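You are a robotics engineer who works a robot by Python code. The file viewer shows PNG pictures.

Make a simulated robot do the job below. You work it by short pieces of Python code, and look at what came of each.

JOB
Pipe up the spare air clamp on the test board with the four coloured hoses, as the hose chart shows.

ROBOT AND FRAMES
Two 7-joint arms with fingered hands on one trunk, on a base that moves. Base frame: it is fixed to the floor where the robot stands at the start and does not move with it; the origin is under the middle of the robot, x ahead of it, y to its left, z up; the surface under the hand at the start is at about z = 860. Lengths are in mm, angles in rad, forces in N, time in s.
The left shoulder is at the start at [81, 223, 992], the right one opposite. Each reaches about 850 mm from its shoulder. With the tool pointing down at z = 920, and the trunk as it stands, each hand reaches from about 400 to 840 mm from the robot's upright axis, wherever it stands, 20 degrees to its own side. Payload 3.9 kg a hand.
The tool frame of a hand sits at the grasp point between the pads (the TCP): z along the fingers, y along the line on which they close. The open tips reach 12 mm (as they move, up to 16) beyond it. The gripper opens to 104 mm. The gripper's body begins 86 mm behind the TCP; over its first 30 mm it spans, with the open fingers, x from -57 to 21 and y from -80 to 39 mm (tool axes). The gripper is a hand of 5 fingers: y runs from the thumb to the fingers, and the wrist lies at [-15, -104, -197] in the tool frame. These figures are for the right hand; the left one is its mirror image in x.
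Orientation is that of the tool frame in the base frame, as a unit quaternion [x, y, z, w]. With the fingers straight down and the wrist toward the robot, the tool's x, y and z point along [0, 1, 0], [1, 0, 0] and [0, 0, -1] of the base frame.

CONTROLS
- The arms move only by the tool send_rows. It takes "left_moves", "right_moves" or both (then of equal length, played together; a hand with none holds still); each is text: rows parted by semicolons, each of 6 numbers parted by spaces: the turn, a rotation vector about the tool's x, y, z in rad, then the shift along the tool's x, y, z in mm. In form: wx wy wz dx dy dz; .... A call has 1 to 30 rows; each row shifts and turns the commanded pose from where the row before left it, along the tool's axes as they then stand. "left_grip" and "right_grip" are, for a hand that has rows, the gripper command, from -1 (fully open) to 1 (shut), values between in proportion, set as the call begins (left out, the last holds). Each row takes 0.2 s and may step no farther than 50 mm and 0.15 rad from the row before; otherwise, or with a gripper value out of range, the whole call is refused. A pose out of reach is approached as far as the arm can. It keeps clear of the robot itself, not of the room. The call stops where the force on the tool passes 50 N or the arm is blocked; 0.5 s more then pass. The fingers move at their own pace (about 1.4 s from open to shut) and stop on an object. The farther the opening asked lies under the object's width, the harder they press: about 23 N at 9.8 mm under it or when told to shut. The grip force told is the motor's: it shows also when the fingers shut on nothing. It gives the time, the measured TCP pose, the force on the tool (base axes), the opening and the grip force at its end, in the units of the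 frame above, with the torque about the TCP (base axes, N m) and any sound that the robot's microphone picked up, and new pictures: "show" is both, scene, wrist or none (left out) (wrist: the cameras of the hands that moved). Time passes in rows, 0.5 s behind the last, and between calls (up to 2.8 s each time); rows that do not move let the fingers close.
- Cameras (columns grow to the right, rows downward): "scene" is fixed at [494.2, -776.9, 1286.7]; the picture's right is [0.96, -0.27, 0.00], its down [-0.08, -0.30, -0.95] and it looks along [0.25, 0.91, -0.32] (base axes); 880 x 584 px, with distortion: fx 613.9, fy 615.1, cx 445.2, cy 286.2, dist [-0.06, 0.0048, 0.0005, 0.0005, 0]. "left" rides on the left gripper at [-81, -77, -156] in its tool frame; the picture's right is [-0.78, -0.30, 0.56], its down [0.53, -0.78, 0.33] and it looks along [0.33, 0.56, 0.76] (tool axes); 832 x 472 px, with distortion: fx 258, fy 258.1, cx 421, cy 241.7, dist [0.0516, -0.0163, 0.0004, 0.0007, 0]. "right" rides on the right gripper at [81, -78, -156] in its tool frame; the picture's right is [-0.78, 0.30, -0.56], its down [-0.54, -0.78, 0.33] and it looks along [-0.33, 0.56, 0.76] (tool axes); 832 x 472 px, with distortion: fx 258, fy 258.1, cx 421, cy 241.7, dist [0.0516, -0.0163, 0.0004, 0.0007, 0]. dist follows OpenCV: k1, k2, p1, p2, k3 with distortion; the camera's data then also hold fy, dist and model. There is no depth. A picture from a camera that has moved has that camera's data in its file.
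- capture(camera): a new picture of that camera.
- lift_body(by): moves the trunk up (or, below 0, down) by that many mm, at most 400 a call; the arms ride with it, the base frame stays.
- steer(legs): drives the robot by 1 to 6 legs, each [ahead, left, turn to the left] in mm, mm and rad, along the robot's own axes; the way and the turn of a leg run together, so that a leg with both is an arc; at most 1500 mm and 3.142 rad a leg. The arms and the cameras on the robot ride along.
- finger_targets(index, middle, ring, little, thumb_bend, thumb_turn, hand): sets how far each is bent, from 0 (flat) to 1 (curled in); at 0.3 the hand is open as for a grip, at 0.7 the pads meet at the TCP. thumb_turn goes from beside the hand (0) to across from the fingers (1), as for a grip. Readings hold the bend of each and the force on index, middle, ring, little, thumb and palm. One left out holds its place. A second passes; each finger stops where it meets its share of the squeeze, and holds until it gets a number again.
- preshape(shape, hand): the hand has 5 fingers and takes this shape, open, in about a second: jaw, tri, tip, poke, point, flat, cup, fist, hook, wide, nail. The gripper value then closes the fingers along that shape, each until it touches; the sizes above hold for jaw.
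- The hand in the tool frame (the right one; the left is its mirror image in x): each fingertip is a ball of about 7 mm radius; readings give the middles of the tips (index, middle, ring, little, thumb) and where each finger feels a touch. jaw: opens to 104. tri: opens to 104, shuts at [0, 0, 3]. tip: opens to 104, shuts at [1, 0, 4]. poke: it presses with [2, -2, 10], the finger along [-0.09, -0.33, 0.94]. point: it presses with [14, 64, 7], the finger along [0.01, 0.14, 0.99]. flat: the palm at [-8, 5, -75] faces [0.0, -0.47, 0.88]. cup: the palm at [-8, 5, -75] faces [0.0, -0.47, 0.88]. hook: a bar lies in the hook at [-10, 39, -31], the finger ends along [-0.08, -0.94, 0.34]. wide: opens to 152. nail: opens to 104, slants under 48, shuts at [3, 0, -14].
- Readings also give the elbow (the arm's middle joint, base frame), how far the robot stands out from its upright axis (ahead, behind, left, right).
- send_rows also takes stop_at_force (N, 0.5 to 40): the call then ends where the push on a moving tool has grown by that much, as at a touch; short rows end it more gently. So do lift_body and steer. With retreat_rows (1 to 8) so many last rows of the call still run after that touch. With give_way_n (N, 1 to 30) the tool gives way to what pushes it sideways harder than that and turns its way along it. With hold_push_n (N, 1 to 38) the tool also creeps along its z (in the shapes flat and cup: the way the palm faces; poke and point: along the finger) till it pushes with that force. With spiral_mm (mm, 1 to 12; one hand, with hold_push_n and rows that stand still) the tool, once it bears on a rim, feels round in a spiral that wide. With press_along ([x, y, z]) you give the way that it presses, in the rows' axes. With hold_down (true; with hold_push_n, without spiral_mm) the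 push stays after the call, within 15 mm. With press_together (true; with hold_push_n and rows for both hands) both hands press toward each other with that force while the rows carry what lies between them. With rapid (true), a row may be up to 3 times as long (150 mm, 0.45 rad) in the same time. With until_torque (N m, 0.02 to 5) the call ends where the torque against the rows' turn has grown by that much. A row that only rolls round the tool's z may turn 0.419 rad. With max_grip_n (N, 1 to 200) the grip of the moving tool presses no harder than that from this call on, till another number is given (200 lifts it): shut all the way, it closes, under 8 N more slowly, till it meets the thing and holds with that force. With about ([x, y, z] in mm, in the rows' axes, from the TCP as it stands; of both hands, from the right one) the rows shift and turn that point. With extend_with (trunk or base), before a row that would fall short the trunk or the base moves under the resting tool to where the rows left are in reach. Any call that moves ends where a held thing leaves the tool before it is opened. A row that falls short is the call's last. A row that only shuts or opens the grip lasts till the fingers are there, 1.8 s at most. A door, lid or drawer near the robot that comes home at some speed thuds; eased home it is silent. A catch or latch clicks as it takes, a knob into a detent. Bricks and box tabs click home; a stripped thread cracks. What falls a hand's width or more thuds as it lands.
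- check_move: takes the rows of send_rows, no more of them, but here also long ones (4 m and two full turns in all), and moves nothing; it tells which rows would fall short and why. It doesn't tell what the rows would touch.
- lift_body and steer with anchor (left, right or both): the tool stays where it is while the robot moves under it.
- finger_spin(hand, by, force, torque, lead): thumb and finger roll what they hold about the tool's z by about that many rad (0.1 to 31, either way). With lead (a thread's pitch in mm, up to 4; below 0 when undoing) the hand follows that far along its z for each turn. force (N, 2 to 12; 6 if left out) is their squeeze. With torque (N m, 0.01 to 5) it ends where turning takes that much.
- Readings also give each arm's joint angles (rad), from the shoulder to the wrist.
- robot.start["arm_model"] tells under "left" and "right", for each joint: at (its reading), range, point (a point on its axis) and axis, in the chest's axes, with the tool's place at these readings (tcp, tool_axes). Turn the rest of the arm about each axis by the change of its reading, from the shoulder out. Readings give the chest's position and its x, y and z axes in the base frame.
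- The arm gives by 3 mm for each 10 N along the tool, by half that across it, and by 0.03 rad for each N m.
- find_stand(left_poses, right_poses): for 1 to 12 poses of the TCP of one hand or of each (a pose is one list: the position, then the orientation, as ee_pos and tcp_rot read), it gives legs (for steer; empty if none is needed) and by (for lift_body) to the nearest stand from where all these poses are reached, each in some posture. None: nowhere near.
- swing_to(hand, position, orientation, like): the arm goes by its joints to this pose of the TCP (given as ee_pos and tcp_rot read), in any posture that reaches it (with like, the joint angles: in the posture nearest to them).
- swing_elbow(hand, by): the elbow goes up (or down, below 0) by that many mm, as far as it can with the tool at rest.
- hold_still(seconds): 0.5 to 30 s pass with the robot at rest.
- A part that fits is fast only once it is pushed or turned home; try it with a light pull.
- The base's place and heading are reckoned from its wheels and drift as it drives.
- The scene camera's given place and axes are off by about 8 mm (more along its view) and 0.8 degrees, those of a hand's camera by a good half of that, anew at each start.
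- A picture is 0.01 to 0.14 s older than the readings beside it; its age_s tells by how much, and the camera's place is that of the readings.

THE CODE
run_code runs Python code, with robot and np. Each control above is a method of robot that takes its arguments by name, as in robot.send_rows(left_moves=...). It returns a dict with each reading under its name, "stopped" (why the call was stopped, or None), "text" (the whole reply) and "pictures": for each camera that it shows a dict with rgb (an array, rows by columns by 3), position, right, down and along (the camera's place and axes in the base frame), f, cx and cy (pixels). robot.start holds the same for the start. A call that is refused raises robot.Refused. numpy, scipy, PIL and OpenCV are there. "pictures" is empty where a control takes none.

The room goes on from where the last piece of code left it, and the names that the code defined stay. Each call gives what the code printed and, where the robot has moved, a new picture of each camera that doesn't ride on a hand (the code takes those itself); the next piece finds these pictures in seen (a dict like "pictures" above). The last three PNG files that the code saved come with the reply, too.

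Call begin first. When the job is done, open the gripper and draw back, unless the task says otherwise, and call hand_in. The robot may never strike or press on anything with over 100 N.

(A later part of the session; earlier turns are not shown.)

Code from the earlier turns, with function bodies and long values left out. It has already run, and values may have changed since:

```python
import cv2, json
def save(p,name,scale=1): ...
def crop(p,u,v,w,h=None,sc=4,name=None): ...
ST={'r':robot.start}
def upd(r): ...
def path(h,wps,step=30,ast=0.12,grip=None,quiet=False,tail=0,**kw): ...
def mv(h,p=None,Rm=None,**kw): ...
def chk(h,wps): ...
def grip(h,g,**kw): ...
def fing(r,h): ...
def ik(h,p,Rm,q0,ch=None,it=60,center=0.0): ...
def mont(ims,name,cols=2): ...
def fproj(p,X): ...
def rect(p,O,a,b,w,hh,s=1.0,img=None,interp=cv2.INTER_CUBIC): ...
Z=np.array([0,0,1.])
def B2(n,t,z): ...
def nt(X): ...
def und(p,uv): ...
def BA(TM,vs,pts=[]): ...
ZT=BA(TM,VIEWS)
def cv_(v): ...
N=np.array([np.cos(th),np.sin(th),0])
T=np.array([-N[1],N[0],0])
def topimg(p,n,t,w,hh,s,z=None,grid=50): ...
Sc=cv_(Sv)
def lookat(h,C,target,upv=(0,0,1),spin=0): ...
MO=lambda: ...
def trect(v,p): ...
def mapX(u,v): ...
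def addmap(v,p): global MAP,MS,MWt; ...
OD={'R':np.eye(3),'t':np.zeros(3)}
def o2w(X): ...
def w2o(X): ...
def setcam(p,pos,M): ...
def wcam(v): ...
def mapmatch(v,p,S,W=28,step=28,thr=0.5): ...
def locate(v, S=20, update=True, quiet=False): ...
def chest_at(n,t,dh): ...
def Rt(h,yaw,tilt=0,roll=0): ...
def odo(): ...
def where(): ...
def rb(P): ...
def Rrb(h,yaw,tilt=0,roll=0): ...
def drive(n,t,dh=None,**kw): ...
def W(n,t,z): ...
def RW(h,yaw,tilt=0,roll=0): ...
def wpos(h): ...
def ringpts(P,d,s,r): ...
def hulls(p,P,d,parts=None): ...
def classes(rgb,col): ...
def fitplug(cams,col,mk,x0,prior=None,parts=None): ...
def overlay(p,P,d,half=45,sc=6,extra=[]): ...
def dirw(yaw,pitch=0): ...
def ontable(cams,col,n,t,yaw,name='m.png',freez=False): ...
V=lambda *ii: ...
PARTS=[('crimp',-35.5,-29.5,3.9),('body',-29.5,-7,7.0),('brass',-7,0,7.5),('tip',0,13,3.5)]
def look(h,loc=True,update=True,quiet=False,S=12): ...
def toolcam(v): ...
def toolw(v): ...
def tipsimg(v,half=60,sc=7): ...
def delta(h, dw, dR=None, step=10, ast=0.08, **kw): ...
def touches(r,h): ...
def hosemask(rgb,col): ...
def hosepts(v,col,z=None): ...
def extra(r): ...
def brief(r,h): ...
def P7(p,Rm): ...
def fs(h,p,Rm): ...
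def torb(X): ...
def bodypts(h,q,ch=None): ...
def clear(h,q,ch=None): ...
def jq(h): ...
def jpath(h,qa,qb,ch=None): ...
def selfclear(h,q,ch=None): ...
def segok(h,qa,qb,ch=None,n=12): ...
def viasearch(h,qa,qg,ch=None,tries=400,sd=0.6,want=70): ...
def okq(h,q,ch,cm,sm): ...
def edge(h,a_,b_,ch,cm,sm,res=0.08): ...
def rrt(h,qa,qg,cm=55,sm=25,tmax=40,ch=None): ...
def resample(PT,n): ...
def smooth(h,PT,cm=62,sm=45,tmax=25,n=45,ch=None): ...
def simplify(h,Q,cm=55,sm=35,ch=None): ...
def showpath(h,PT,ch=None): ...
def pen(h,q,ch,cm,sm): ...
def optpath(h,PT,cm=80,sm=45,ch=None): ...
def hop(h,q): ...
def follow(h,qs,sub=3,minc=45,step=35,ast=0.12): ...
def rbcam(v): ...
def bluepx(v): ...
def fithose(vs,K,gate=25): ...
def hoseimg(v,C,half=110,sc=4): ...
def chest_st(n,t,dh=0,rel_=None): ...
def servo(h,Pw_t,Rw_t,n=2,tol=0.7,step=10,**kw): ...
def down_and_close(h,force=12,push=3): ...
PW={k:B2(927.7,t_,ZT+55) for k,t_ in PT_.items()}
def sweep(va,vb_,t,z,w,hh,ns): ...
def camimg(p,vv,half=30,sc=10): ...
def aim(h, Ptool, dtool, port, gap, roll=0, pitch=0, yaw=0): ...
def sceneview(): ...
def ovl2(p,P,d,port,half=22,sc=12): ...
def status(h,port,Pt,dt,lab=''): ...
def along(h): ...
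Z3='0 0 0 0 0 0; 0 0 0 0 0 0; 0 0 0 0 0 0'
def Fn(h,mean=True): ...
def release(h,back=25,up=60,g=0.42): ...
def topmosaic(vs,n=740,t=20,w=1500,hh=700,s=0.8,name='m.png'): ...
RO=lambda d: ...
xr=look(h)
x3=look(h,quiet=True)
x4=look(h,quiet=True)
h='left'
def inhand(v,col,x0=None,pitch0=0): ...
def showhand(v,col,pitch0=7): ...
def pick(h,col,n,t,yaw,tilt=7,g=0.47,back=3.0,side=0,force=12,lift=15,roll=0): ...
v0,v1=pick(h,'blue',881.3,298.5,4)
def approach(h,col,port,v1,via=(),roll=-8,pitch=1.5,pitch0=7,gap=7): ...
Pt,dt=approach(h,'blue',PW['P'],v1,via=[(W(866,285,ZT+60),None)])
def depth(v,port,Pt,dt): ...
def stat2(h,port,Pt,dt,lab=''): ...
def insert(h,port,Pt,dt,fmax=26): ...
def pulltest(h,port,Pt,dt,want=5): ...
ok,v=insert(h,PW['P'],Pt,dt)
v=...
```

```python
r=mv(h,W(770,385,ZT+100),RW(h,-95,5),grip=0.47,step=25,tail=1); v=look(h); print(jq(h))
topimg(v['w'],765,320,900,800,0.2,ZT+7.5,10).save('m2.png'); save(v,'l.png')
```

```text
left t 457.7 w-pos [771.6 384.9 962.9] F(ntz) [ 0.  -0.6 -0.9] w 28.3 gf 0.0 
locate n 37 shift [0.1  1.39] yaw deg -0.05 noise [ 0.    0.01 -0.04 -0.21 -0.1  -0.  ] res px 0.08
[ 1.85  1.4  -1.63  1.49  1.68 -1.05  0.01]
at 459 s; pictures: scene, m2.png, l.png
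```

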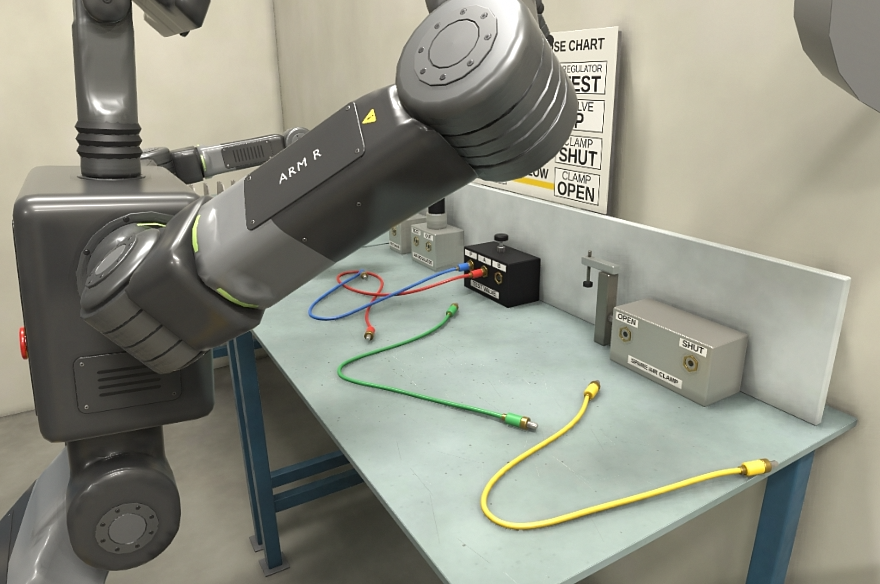

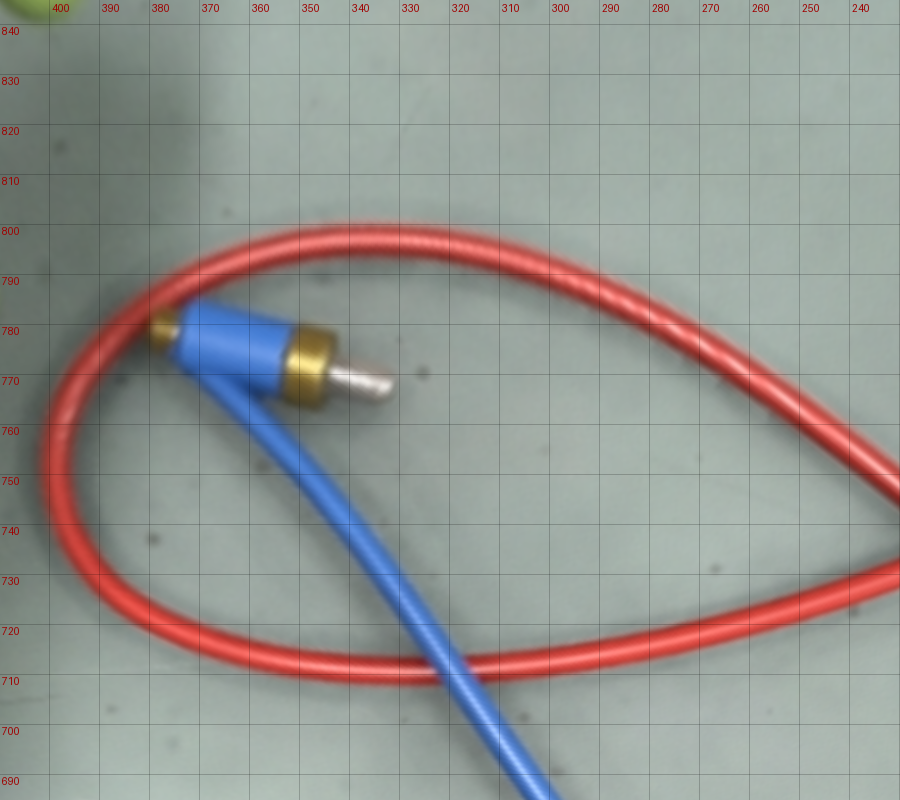

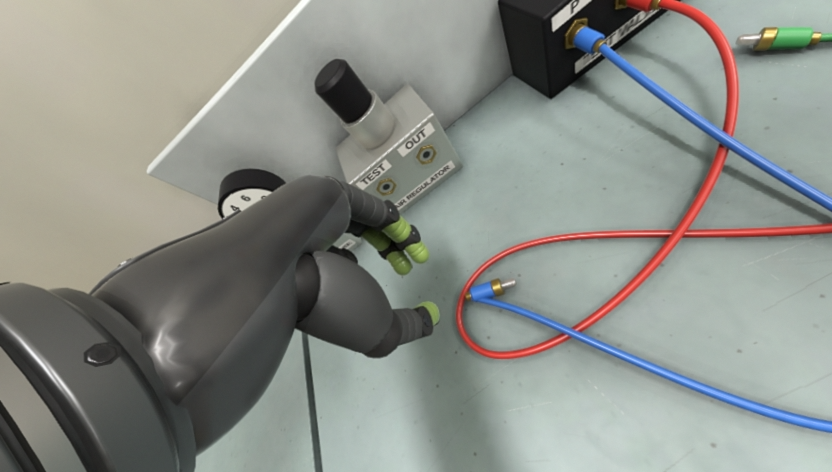

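```python
for yw,y2 in ((36,0),(-144,-175)):
    print(yw); chk(h,[(W(700,330,ZT+80),RW(h,(yw-95)/2,0)),(W(694,307,ZT+50),RW(h,yw,0)),(W(694,307,ZT+10),RW(h,yw,0)),(W(694,307,ZT+170),RW(h,yw,0)),(W(840,390,ZT+150),RW(h,y2,0)),(W(740,380,ZT+25),RW(h,y2,0))])
    for P,y_ in ((W(694,307,ZT+10),yw),(W(840,390,ZT+150),y2),(W(740,380,ZT+25),y2)):
        q,e,m,pts=ik(h,P,RW(h,y_,0),jq(h),center=0.3); print('   ',q,'%.3f %.2f'%(e,m),clear(h,q))
r=upd(robot.preshape(shape='tip',hand=h))
r=mv(h,W(700,350,ZT+80),RW(h,-125,0),grip=0.45,step=20,tail=1); vv2=look(h)
topimg(vv2['w'],700,310,600,500,0.2,ZT+8,10).save('m2.png')
for z in (3,8):
    for x in (v,vv2):
        B_=hosepts(x,'blue',ZT+z); k=(abs(B_[:,0]-692)<8)&(abs(B_[:,1]-305)<25); c=np.polyfit(B_[k,0]-692,B_[k,1],1); print(z,'t at n=692',c[1].round(1),np.degrees(np.arctan(c[0])).round(1))
```

```text
36
every row is in reach
left fingertips at the last pose, as now bent (base frame): [[607.0, 587.0, 883.0], [591.0, 582.0, 883.0], [583.0, 550.0, 942.0], [572.0, 546.0, 949.0], [611.0, 543.0, 884.0]]
    [ 1.91  0.94 -2.04  1.64  1.51 -1.91  2.83] 0.000 0.09 (-15, 0, 5)
    [ 1.96  0.79 -1.78  1.05  1.1  -1.79  1.7 ] 0.000 0.21 (102, 6, 6)
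    [ 1.71  1.13 -1.7   1.64  1.01 -1.79  2.04] 0.000 0.22 (0, 0, 5)
-144
left hand would fall short: row 9, 10 (row 9: the arm is stretched; short by 33.0 mm and 0.105 rad; another posture of the arm reaches the last pose; with extend_with the robot looks for a place from which the rows are in reach)
left fingertips at the last pose, as now bent (base frame): [[604.0, 541.0, 883.0], [620.0, 547.0, 883.0], [626.0, 579.0, 942.0], [637.0, 585.0, 949.0], [597.0, 585.0, 884.0]]
    [ 1.17  1.46 -1.15  1.67  2.   -1.06 -0.89] 0.000 0.84 (-15, 0, 5)
    [ 1.77  0.79 -1.07  0.43  1.72 -1.98 -1.66] 0.175 0.02 (136, 0, 5)
    [ 1.39  1.1  -1.16  0.91  2.01 -1.7  -1.65] 0.000 0.31 (0, 0, 5)
left t 464.1 w-pos [698.7 349.6 941.4] F(ntz) [-1.3  0.3 -0.7] w 28.8 gf 0.1 
locate n 79 shift [ 0.25 -0.9 ] yaw deg -0.13 noise [ 0.   -0.    0.26 -0.09  0.34 -0.  ] res px 0.11
3 t at n=692 305.9 35.2
3 t at n=692 304.2 34.6
8 t at n=692 306.4 35.2
8 t at n=692 306.2 34.3
at 465 s; pictures: scene, m2.png
```

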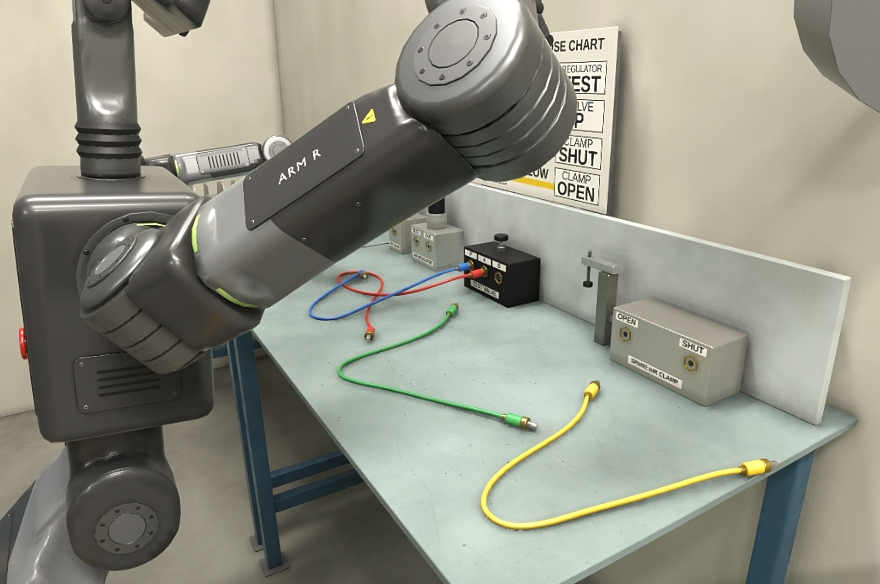

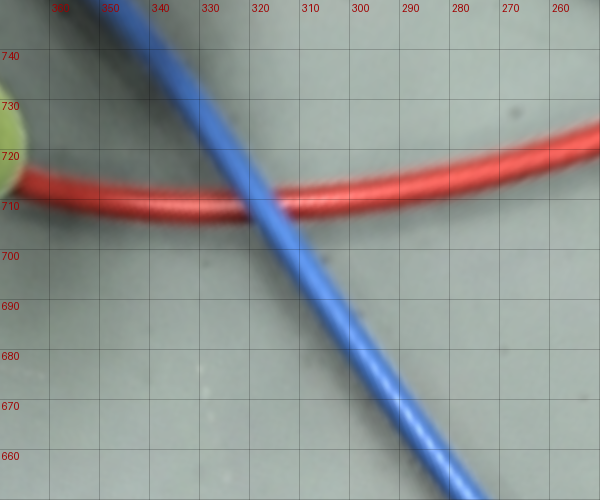

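```python
tgt=B2(682,299.3,ZT); Rw=Rt(h,32,0)
r=path(h,[(W(690,320,ZT+75),RW(h,-40,0)),(w2o(tgt+Z*45),OD['R'].T@Rw)],step=20,ast=0.1,grip=0.55,tail=1)
v0=servo(h,tgt+Z*22,Rw)
r=delta(h,-Z*16,step=1.5,stop_at_force=2.5,quiet=True)
r=upd(robot.send_rows(left_moves=Z3,hold_push_n=3)); r=grip(h,1.0,max_grip_n=7,hold_push_n=3); fing(r,h); touches(r,h); x1=look(h,quiet=True)
r=delta(h,Z*40,step=6,tail=1); fing(r,h); touches(r,h); x2=look(h,quiet=True)
mont([crop(x,425,260,200,200,3) for x in (v0,x1,x2)],'m.png',3)
```

```text
left t 473.3 w-pos [683.3 298.9 908. ] F(ntz) [-0.1 -0.4 -0.5] w 23.2 gf 0.1 
servo err ntz [-0.1  0.5  0.8]
left t 482.4 w-pos [680.5 300.4 871.6] F(ntz) [0.3 0.7 2.5] w 24.5 gf 0.0 ["stopped in row 10 (left hand): the force on the tool changed by as much as was asked; the commanded pose now lies on the row's line, as far along as the tool got"]
  tips [[-1.1, 12.9, 4.4], [8.7, -4.3, -47.0], [25.1, -6.6, -55.6], [36.2, -8.4, -61.8], [0.1, -12.0, 3.3]] bend [0.64, 0.93, 0.95, 0.96, 0.67, 1.0] ff [4.1, 0.1, 0.0, 0.1, 0.1, 0.0] w 9.7
   left_touch [[-3.8, 16.1, 12.5], None, None, None, None]
left t 488.6 w-pos [680.7 297.5 910.5] F(ntz) [-0.1  0.4 -0.1] w 0.1 gf 6.9 
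  tips [[-3.0, 7.5, 4.9], [8.7, -2.2, -59.2], [24.8, -5.1, -65.3], [37.5, -6.4, -70.1], [-0.4, -9.0, 3.5]] bend [0.66, 1.0, 1.0, 1.0, 0.7, 1.0] ff [0.0, 0.0, 0.0, 0.0, 0.0, 0.0] w 0.1
at 490 s; pictures: scene, m.png
```

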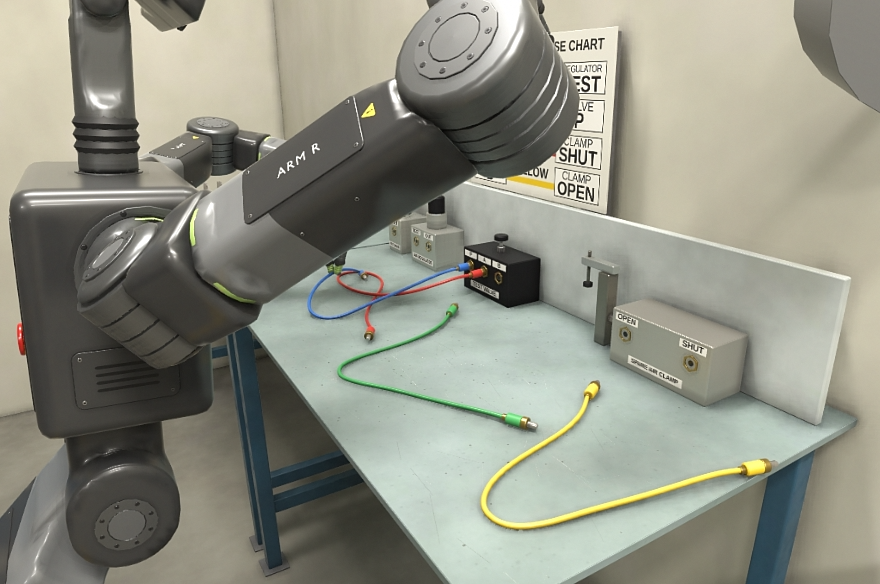

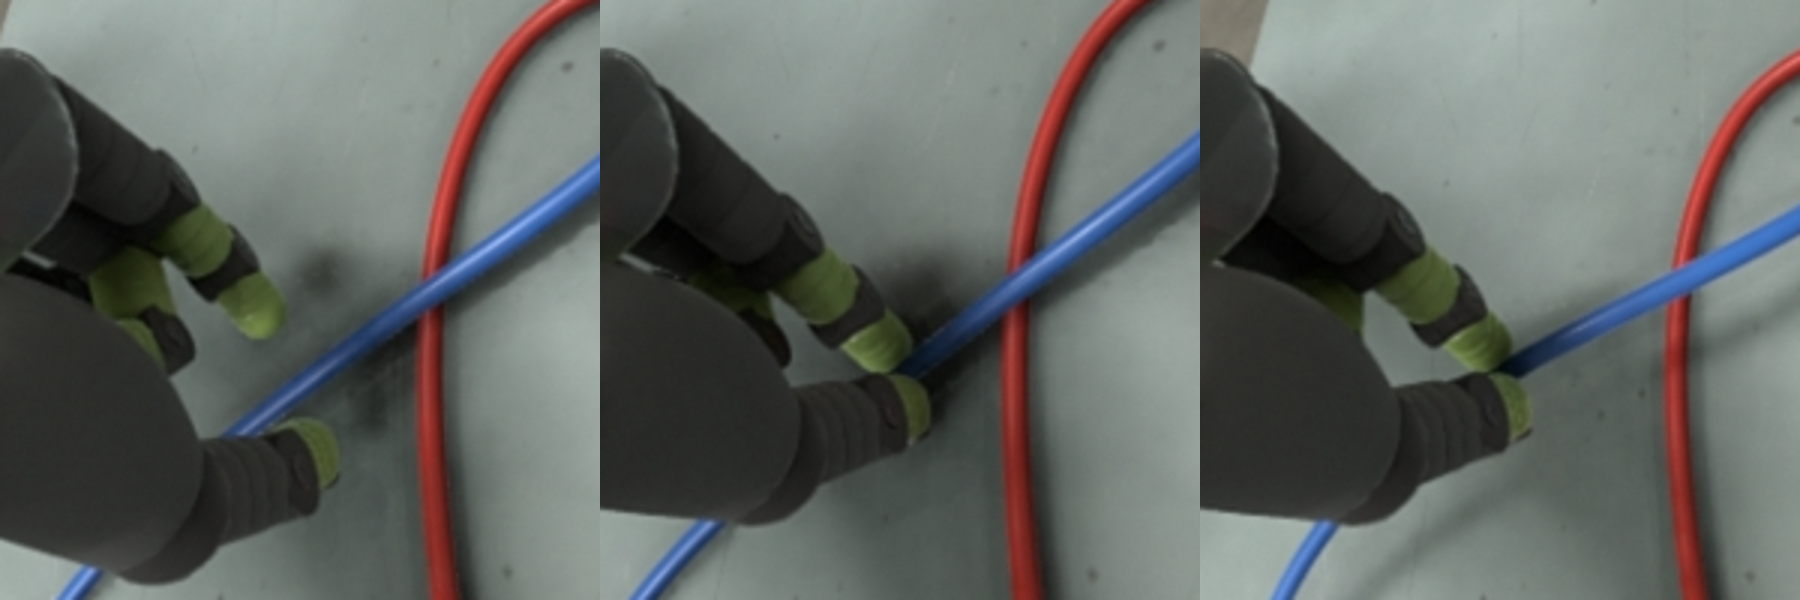

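```python
r=path(h,[(W(700,312,ZT+110),RW(h,28,0)),(W(760,360,ZT+150),RW(h,15,0))],step=10,tail=3); x1=look(h,quiet=True); s_=sceneview()
mont([x1,crop(s_,390,240,200,118,4)],'m.png')
```

```text
left t 495.4 w-pos [ 758.6  360.5 1012.9] F(ntz) [ 0.3  0.4 -0.3] w 0.1 gf 6.7
at 497 s; pictures: scene, m.png
```

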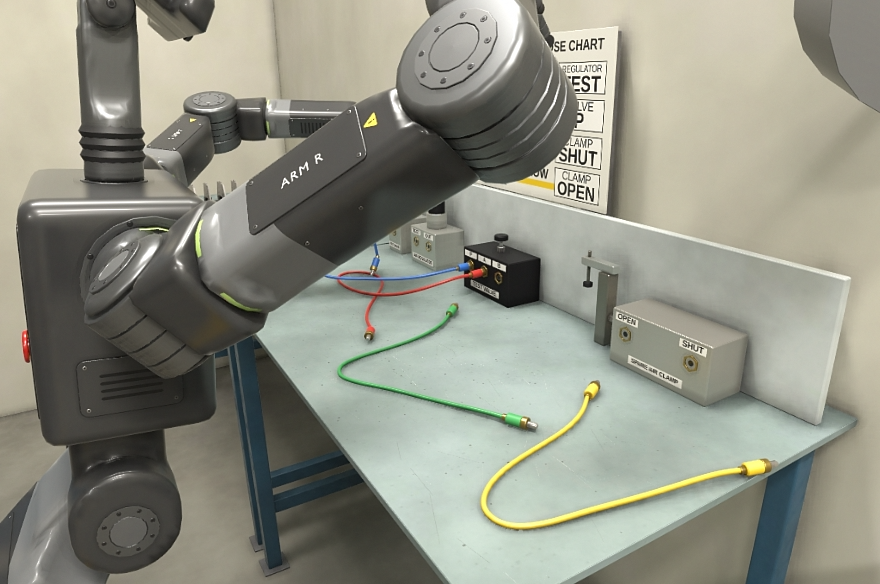

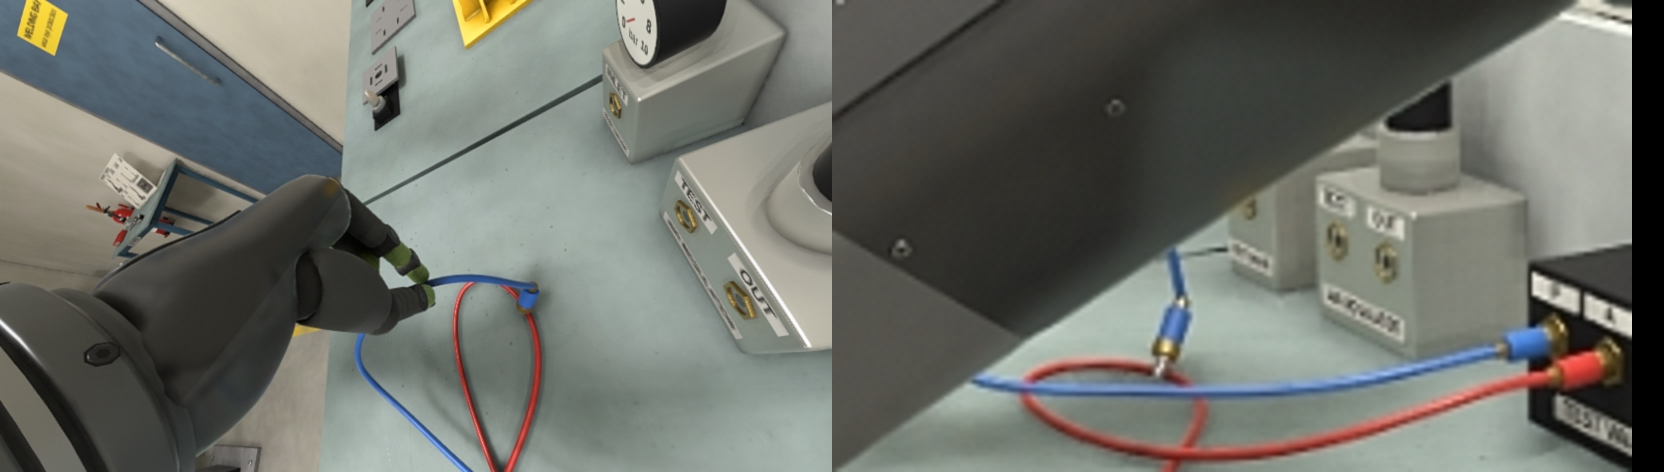

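```python
r=path(h,[(W(770,365,ZT+185),RW(h,12,0)),(W(835,385,ZT+185),RW(h,5,0))],step=8,tail=6); s1=sceneview()
r=path(h,[(W(828,385,ZT+150),RW(h,5,0)),(W(775,378,ZT+118),RW(h,5,0)),(W(730,372,ZT+62),RW(h,5,0)),(W(712,370,ZT+24),RW(h,5,0))],step=7,tail=2); x1=look(h,quiet=True); s_=sceneview()
mont([x1,crop(s_,390,260,200,118,4),crop(s1,390,260,200,118,4)],'m.png')
```

```text
left t 503.4 w-pos [ 836.1  386.4 1046.9] F(ntz) [0.4 0.6 0.1] w 0.1 gf 7.0 
left t 511.8 w-pos [712.8 367.3 888.2] F(ntz) [-1.8  0.2 -0.5] w 0.1 gf 7.1
at 514 s; pictures: scene, m.png
```

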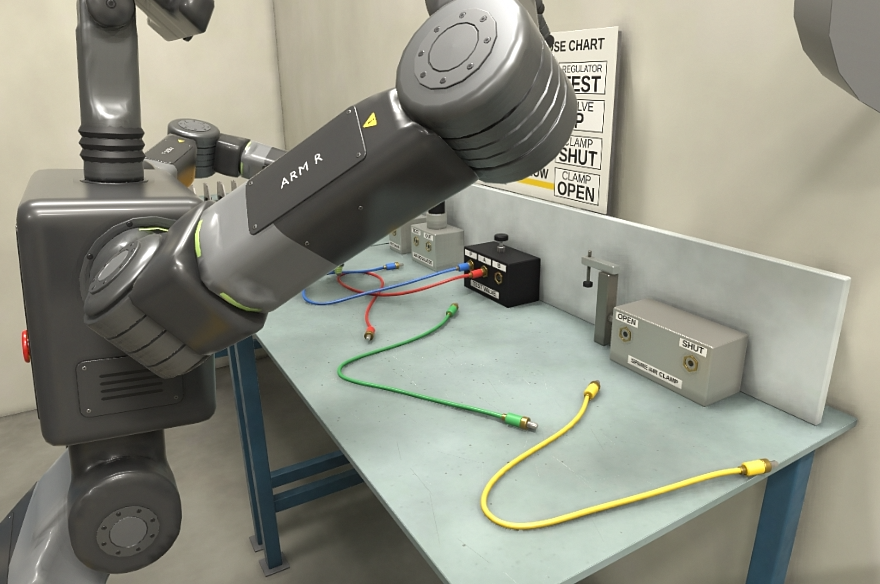

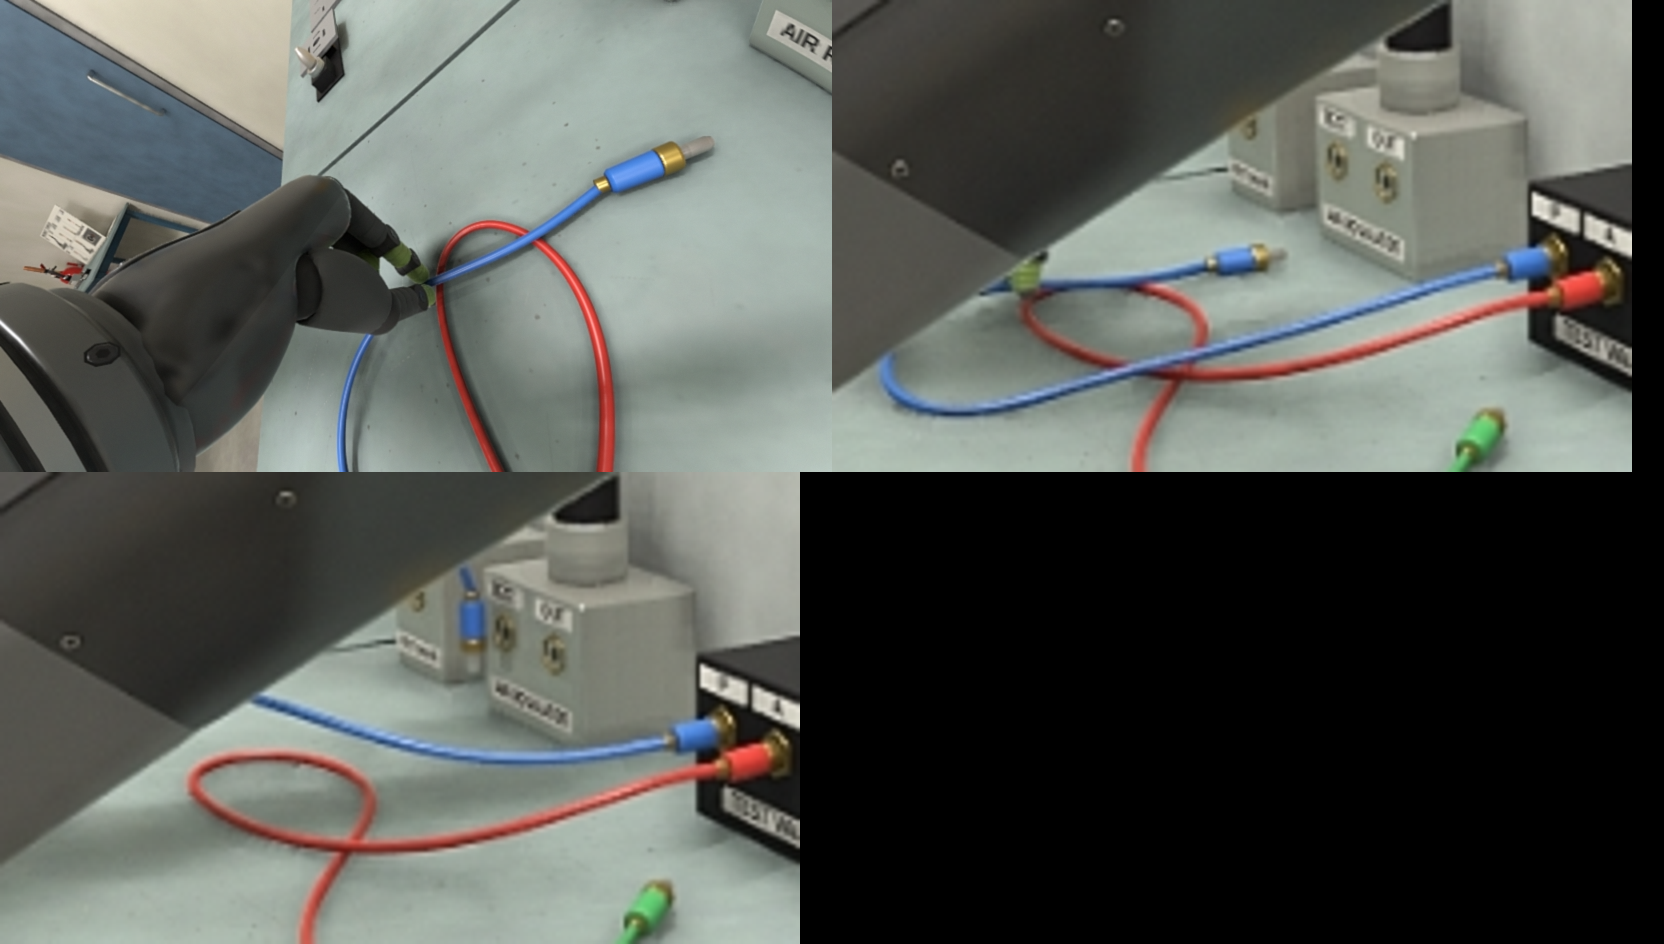

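```python
def findplug(v,col,n,t,rad=70):
    s=0.5;w=int(2*rad/s); im=rect(v['w'],B2(n,t,ZT+7.5),-T,-N,w,w,s); b,br,_=classes(im,col)
    k=lambda d:cv2.getStructuringElement(cv2.MORPH_ELLIPSE,(d,d))
    body=cv2.morphologyEx((b>0.5).astype(np.uint8),cv2.MORPH_CLOSE,k(5)); body=cv2.morphologyEx(body,cv2.MORPH_OPEN,k(21))
    nn,lab,st,cen=cv2.connectedComponentsWithStats(body); i=1+np.argmax(st[1:,4]); c=cen[i]
    m=cv2.morphologyEx((br>0.5).astype(np.uint8),cv2.MORPH_CLOSE,k(9)); yy,xx=np.nonzero(m); d=np.hypot(xx-c[0],yy-c[1]); m[yy[d>50],xx[d>50]]=0
    nn,lab,st,cen=cv2.connectedComponentsWithStats(m); c2=cen[1+np.argmax(st[1:,4])]
    f=lambda c:np.array([n-(c[1]-(w-1)/2)*s,t-(c[0]-(w-1)/2)*s]); a_,b_=f(c),f(c2); d=(b_-a_)/np.linalg.norm(b_-a_)
    return (*(a_+d*3.3),np.degrees(np.arctan2(d[1],d[0])))
def settle(h,col,n,t,rad=80,maxn=8,name='m.png'):
    last=None
    for i in range(maxn):
        v=look(h,quiet=True); e=findplug(v,col,n,t,rad); n,t=e[:2]
        if last is not None and np.hypot(e[0]-last[0],e[1]-last[1])<0.6: break
        last=e; upd(robot.hold_still(seconds=2))
    print('settled after',i,np.round(e,1)); return v,ontable([v['w']],col,*e,name)
r=grip(h,0.4); r=delta(h,Z*50,step=10,quiet=True); r=upd(robot.preshape(shape='tri',hand=h))
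r=mv(h,W(800,400,ZT+110),RW(h,-10,15),grip=0.47,step=20,tail=1)
v,bp=settle(h,'blue',850,380,90); save(v,'l.png')
```

```text
left t 522.4 w-pos [799.8 399.4 973. ] F(ntz) [-0.3 -0.  -0.7] w 28.4 gf 0.1 
settled after 1 [865.4 394.7 -12.2]
blue centre n,t [865.81 394.32] yaw -0.9
at 527 s; pictures: scene, m.png, l.png
```

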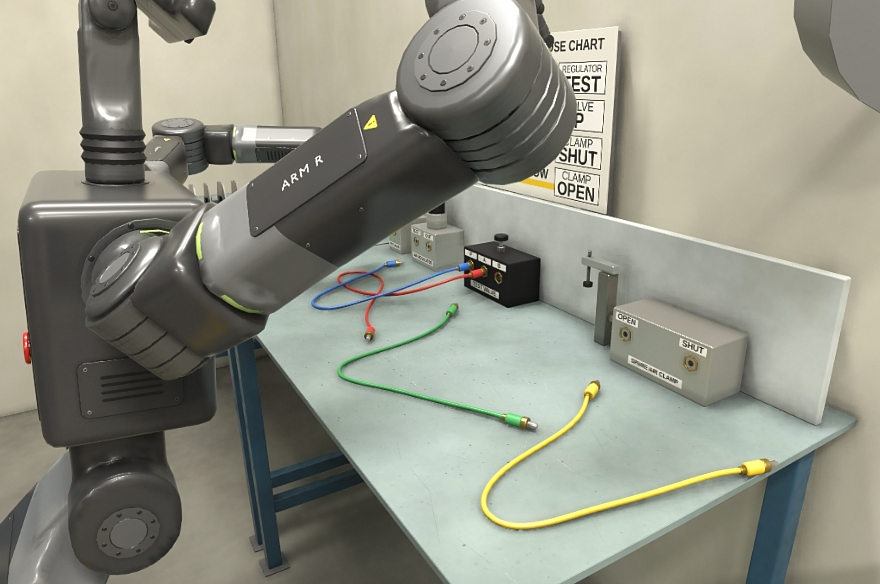

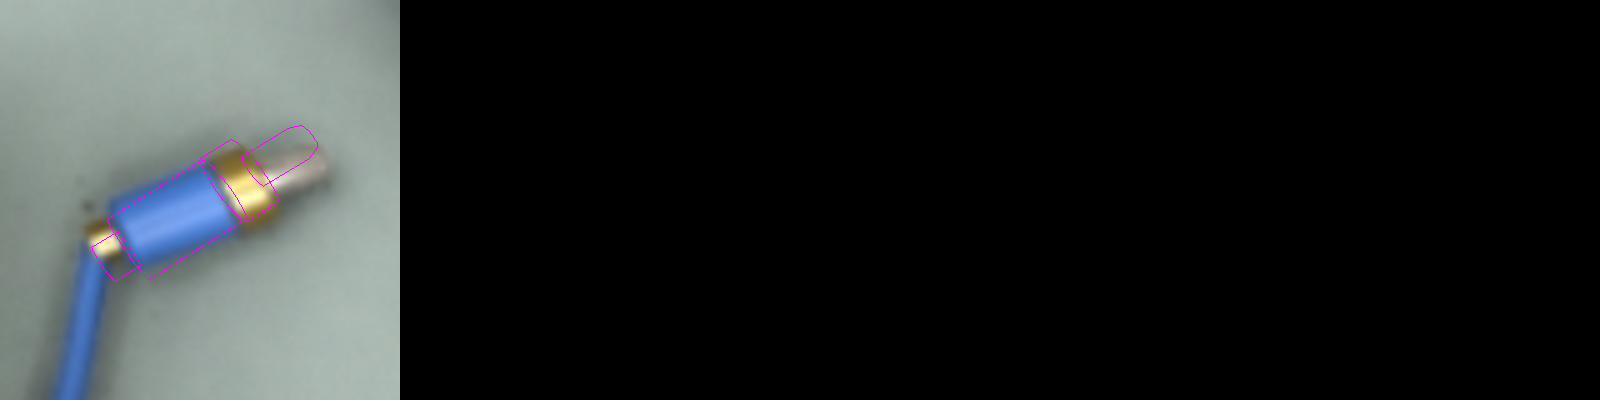

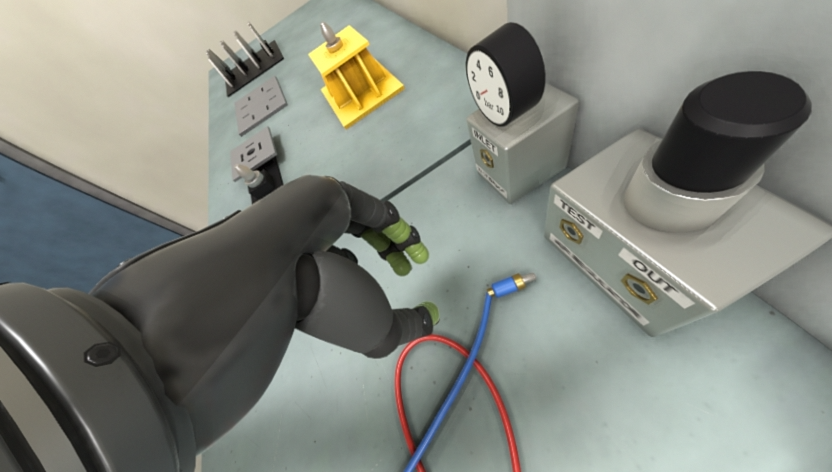

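```python
def fitplug(cams,col,mk,x0,prior=None,parts=None):
    ss=4; ro=[]
    for p in cams:
        P,d=mk(np.array(x0,float)); uv=np.concatenate([h_[1] for h_ in hulls(p,P,d)]); u0,v0=np.maximum(uv.min(0)-12,0).astype(int);u1,v1=np.minimum(uv.max(0)+12,p['rgb'].shape[1::-1]).astype(int)
        big=cv2.resize(p['rgb'][v0:v1,u0:u1],None,fx=ss,fy=ss,interpolation=cv2.INTER_CUBIC); b,br,fin=classes(big,col)
        keep=np.zeros(b.shape,np.uint8); hl=hulls(p,P,d,[('x',-31.5,6,12)])[0][1]; cv2.fillConvexPoly(keep,((hl-[u0,v0]+0.5)*ss-0.5).astype(np.int32),1)
        ro.append((p,u0,v0,b,br,(keep>0)&~cv2.dilate(fin.astype(np.uint8),np.ones((3,3),np.uint8)).astype(bool)))
    def res(x,sg):
        P,d=mk(x); out=[]
        for p,u0,v0,b,br,w in ro:
            rb_=np.zeros(b.shape,np.uint8);rr=rb_.copy()
            for nme,hl,_ in hulls(p,P,d,parts or PARTS):
                q=(((hl-[u0,v0]+0.5)*ss-0.5)*16).astype(np.int32)
                cv2.fillConvexPoly(rb_,q,255 if nme=='body' else 0,cv2.LINE_AA,4);cv2.fillConvexPoly(rr,q,255 if nme in('brass','crimp') else 0,cv2.LINE_AA,4)
            e1=(rb_/np.float32(255)-b)*w;e2=(rr/np.float32(255)-br)*w
            for e,k in(((e1+e2),1),(e1,0.6 if col!='yellow' else 0.3)): out.append(k*cv2.GaussianBlur(e,(0,0),sg)[::3,::3].ravel())
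        if prior: out.append(prior(x))
        return np.concatenate(out)
    x=np.array(x0,float)
    for sg,eps in((10,0.6),(5,0.4),(3,0.3)):
        for it in range(5):
            r0=res(x,sg);J=np.array([(res(x+eps*e,sg)-res(x-eps*e,sg))/(2*eps) for e in np.eye(len(x))]).T
            dx=np.linalg.solve(J.T@J+1e-2*np.eye(len(x)),-J.T@r0);x+=np.clip(dx,-3,3)
            if np.abs(dx).max()<0.03:break
    return x
bp=ontable([v['w']],'blue',865.4,394.7,-12.2,'m3.png')
assert abs(bp[2]+13)<5
v0,v1=pick(h,'blue',*bp,tilt=5,back=3.2)
mont([crop(v0,425,285,80,80,5),showhand(v1,'blue',5)],'m2.png')
Pt,dt=approach(h,'blue',PW['OUT'],v1,via=[(W(860,385,ZT+55),None)],pitch0=5)
```

```text
blue centre n,t [865.41 394.69] yaw -11.9 
left t 530.7 w-pos [862.2 396.3 908.1] F(ntz) [ 0.9 -0.1 -0.7] w 27.6 gf 0.1 
locate: too few 4
locate: too few 2
locate: too few 0
servo err ntz [-0.8 -0.5  0.4]
left t 538.9 w-pos [862.6 396.5 872.5] F(ntz) [-0.6  0.5  2.2] w 27.9 gf 0.1 ["stopped in row 11 (left hand): the force on the tool changed by as much as was asked; the commanded pose now lies on the row's line, as far along as the tool got"]
  down ff [0.1, 3.1, 0.1, 0.0, 0.0, 0.0] [862.16 396.53 872.8 ]
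  tips [[-9.1, 11.0, 4.0], [9.4, 11.5, 3.9], [24.7, -6.8, -60.9], [35.7, -7.8, -67.2], [0.3, -13.6, 1.5]] bend [0.67, 0.67, 0.99, 1.0, 0.64, 1.0] ff [5.6, 4.9, 0.0, 0.0, 9.9, 0.1] w 12.6
   left_touch [[-8.9, 6.1, 5.6], [8.8, 6.6, 4.4], None, None, [0.6, -7.4, 2.8]]
left t 543.8 w-pos [861.5 395.5 886.2] F(ntz) [-0.3 -1.  -0.4] w 12.5 gf 11.6 
  tips [[-9.1, 11.0, 4.0], [9.4, 11.5, 3.9], [25.1, -4.8, -65.2], [38.0, -4.6, -71.6], [0.3, -13.6, 1.5]] bend [0.67, 0.67, 1.0, 1.0, 0.64, 1.0] ff [5.3, 4.3, 0.0, 0.0, 9.6, 0.0] w 12.5
   left_touch [[-9.5, 6.7, 5.7], [9.1, 8.3, 4.2], None, None, [-0.7, -8.0, 2.5]]
locate: too few 1
  inhand ahead 19.1 y -1.8 z 3.6 yaw -1.9 pitch 4.4 tip [-32.02  -2.84   6.11]
left t 547.7 w-pos [866.  334.  923.2] F(ntz) [-0.5  0.2 -0.7] w 12.5 gf 11.8 
  inhand ahead 18.7 y -1.6 z 4.1 yaw -1.1 pitch 4.9 tip [-31.57  -2.22   6.79]
   left_touch [[-8.8, 5.7, 4.5], [8.5, 6.7, 3.6], None, None, [0.0, -7.7, 2.9]]
servo err ntz [0.1 0.5 0.2]
[ 1.9   0.68 -2.    0.98  1.36 -1.5   1.93] cam [ 953.  277. 1084.]
  inhand ahead 18.8 y -1.9 z 3.8 yaw -0.6 pitch 4.1 tip [-31.69  -2.28   6.05]
at 554 s; pictures: scene, m3.png, m2.png, m.png
```

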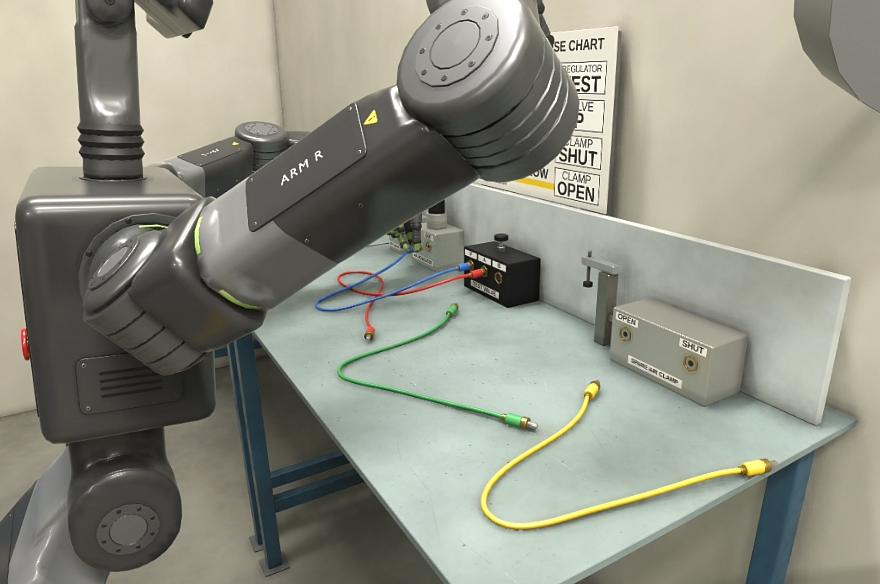

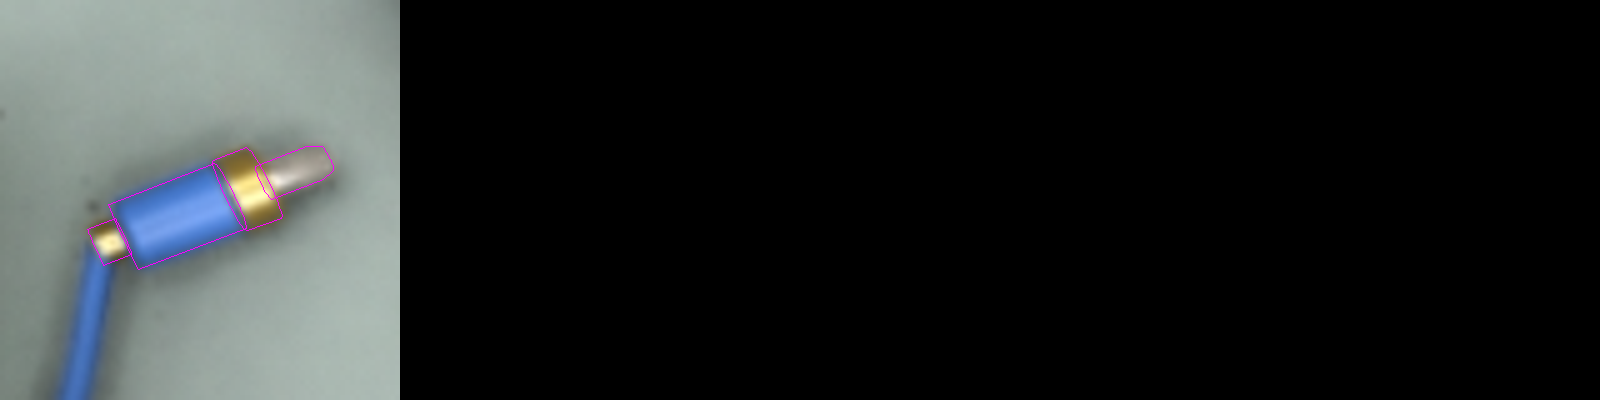

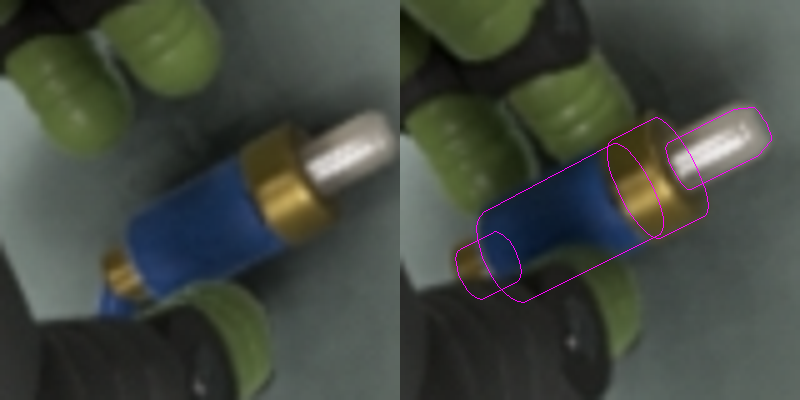

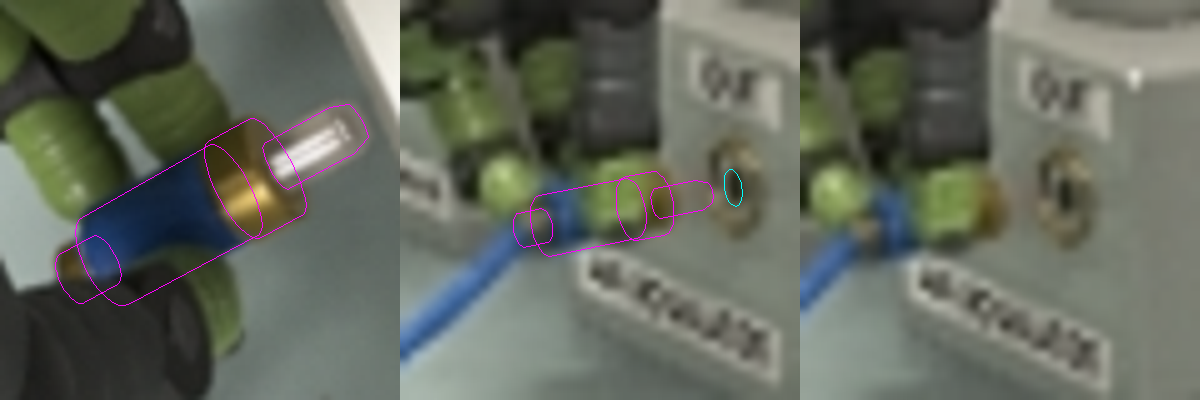

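```python
def finish(h,key,Pt,dt,lookpos):
    port=PW[key]; ok,v=insert(h,port,Pt,dt)
    if ok and pulltest(h,port,Pt,dt):
        release(h); r=mv(h,*lookpos,step=25,tail=1); v=look(h); s_=sceneview()
        mont([overlay(v['w'],port,N,36,6),overlay(s_,port,N,18,12)],'m.png'); save(v,'l.png')
    else: mont([crop(v,425,280,80,80,6),crop(sceneview(),*fproj(Sc,port-N*10),44,44,11)],'m.png')
    return v
v=finish(h,'OUT',Pt,dt,(W(750,400,ZT+140),RW(h,-45,25))); addmap(v,v['w'])
```

```text
left t 559.1 w-pos [897.  331.9 919.5] F(ntz) [-2.7  0.5  0.6] w 10.0 gf 11.7 ["stopped in row 13 (left hand): the force on the tool changed by as much as was asked; the commanded pose now lies on the row's line, as far along as the tool got"]
locate: too few 5
touch tip-port [ 1.2 -0.9 -2.1] F [-3.5  0.7 -0.2] T [-0.02, 0.01, -0.03] ff [6.2, 4.4, 10.2, 0.0] camn 962 
['the left tool went since the first touch: [7.1, 4.3, 1.2]', 'stopped in row 3 (left hand): it sank and bears again, or is held from two sides; the commanded pose is now the measured one']
locate: too few 2
spiral tip-port [ 9.6  0.3 -0.7] F [-6.  -0.1  0.2] T [-0.02, 0.0, -0.02] ff [8.4, 6.8, 15.0, 0.1] camn 977 
locate: too few 1
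push tip-port [10.9  1.3  0.2] F [-11.9  -0.8  -1. ] T [0.0, 0.02, -0.01] ff [11.6, 10.3, 22.3, 0.1] camn 979 
locate: too few 1
push tip-port [12.   0.7 -0.3] F [-12.9  -0.9   1.2] T [-0.01, 0.03, -0.01] ff [12.4, 10.5, 22.8, 0.0] camn 980 
locate: too few 2
push tip-port [13.4  0.1  0.5] F [-16.   -0.6   1.3] T [0.01, 0.03, -0.07] ff [12.7, 10.4, 22.6, 0.0] camn 982 
locate: too few 3
push tip-port [20.  -0.4  7. ] F [-9.6 -0.4  8.8] T [-0.04, -0.15, 0.14] ff [5.7, 0.0, 17.4, 0.1] camn 986 
locate: too few 0
push tip-port [19.7 -0.1  5.7] F [-11.6  -1.3   8.1] T [0.06, -0.09, 0.16] ff [8.9, 4.6, 4.5, 0.0] camn 987 
locate: too few 2
push tip-port [19.5  1.5  6.9] F [-16.4   1.2   6. ] T [-0.03, -0.14, 0.23] ff [17.0, 3.5, 4.9, 0.1] camn 987 
locate: too few 2
push tip-port [20.2  2.8  6.9] F [-21.3   0.    3.7] T [-0.03, -0.2, 0.31] ff [21.5, 3.3, 4.9, 0.0] camn 988 
no snap
at 586 s; pictures: scene, m.png
```

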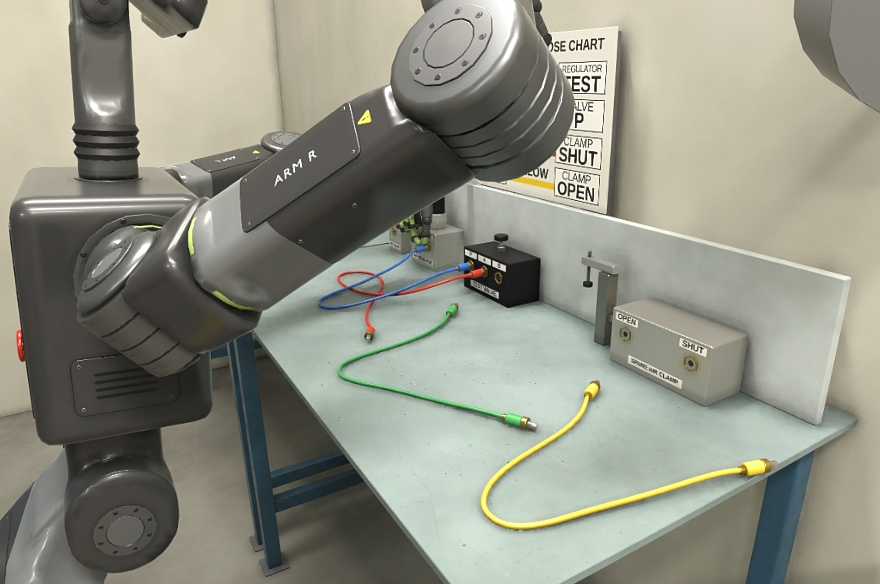

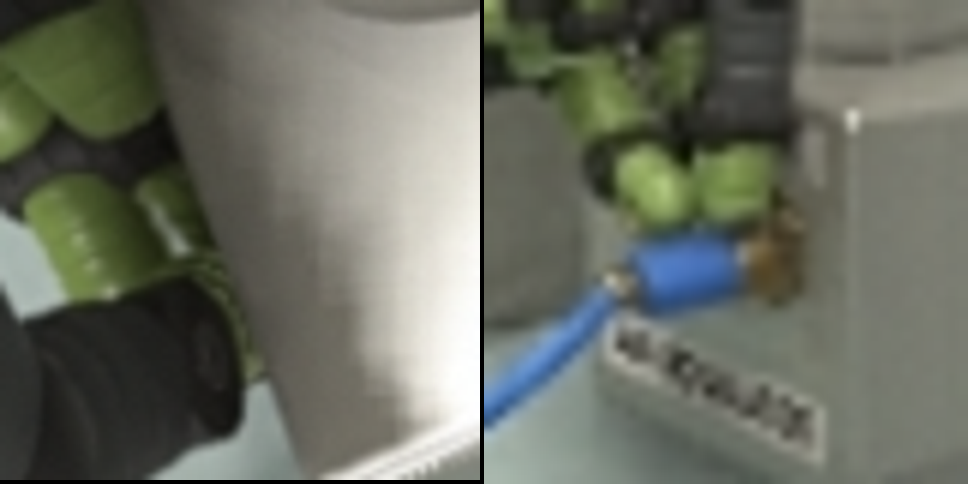

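```python
r=delta(h,-N*3+Z*3,step=1.5); r=delta(h,-N*3+Z*5,step=2); r=grip(h,0.42)
r=delta(h,-N*40+Z*15,step=8,tail=1); v=look(h,quiet=True); s_=sceneview(); print(Fn(h))
mont([overlay(v['w'],PW['OUT']-N*5,N,40,6),overlay(s_,PW['OUT']-N*5,N,20,12)],'m.png'); save(v,'l.png')
```

```text
left t 588.5 w-pos [914.9 335.4 928.2] F(ntz) [-15.2  -0.4   0.4] w 5.4 gf 5.3 
left t 589.9 w-pos [914.8 333.6 930.6] F(ntz) [-10.3  -0.1  -5. ] w 3.8 gf 8.1 
left t 594.7 w-pos [877.  334.8 947.6] F(ntz) [ 0.4 -0.1 -0.4] w 29.4 gf 0.0 
[-0.23  0.17  0.47]
at 597 s; pictures: scene, m.png, l.png
```

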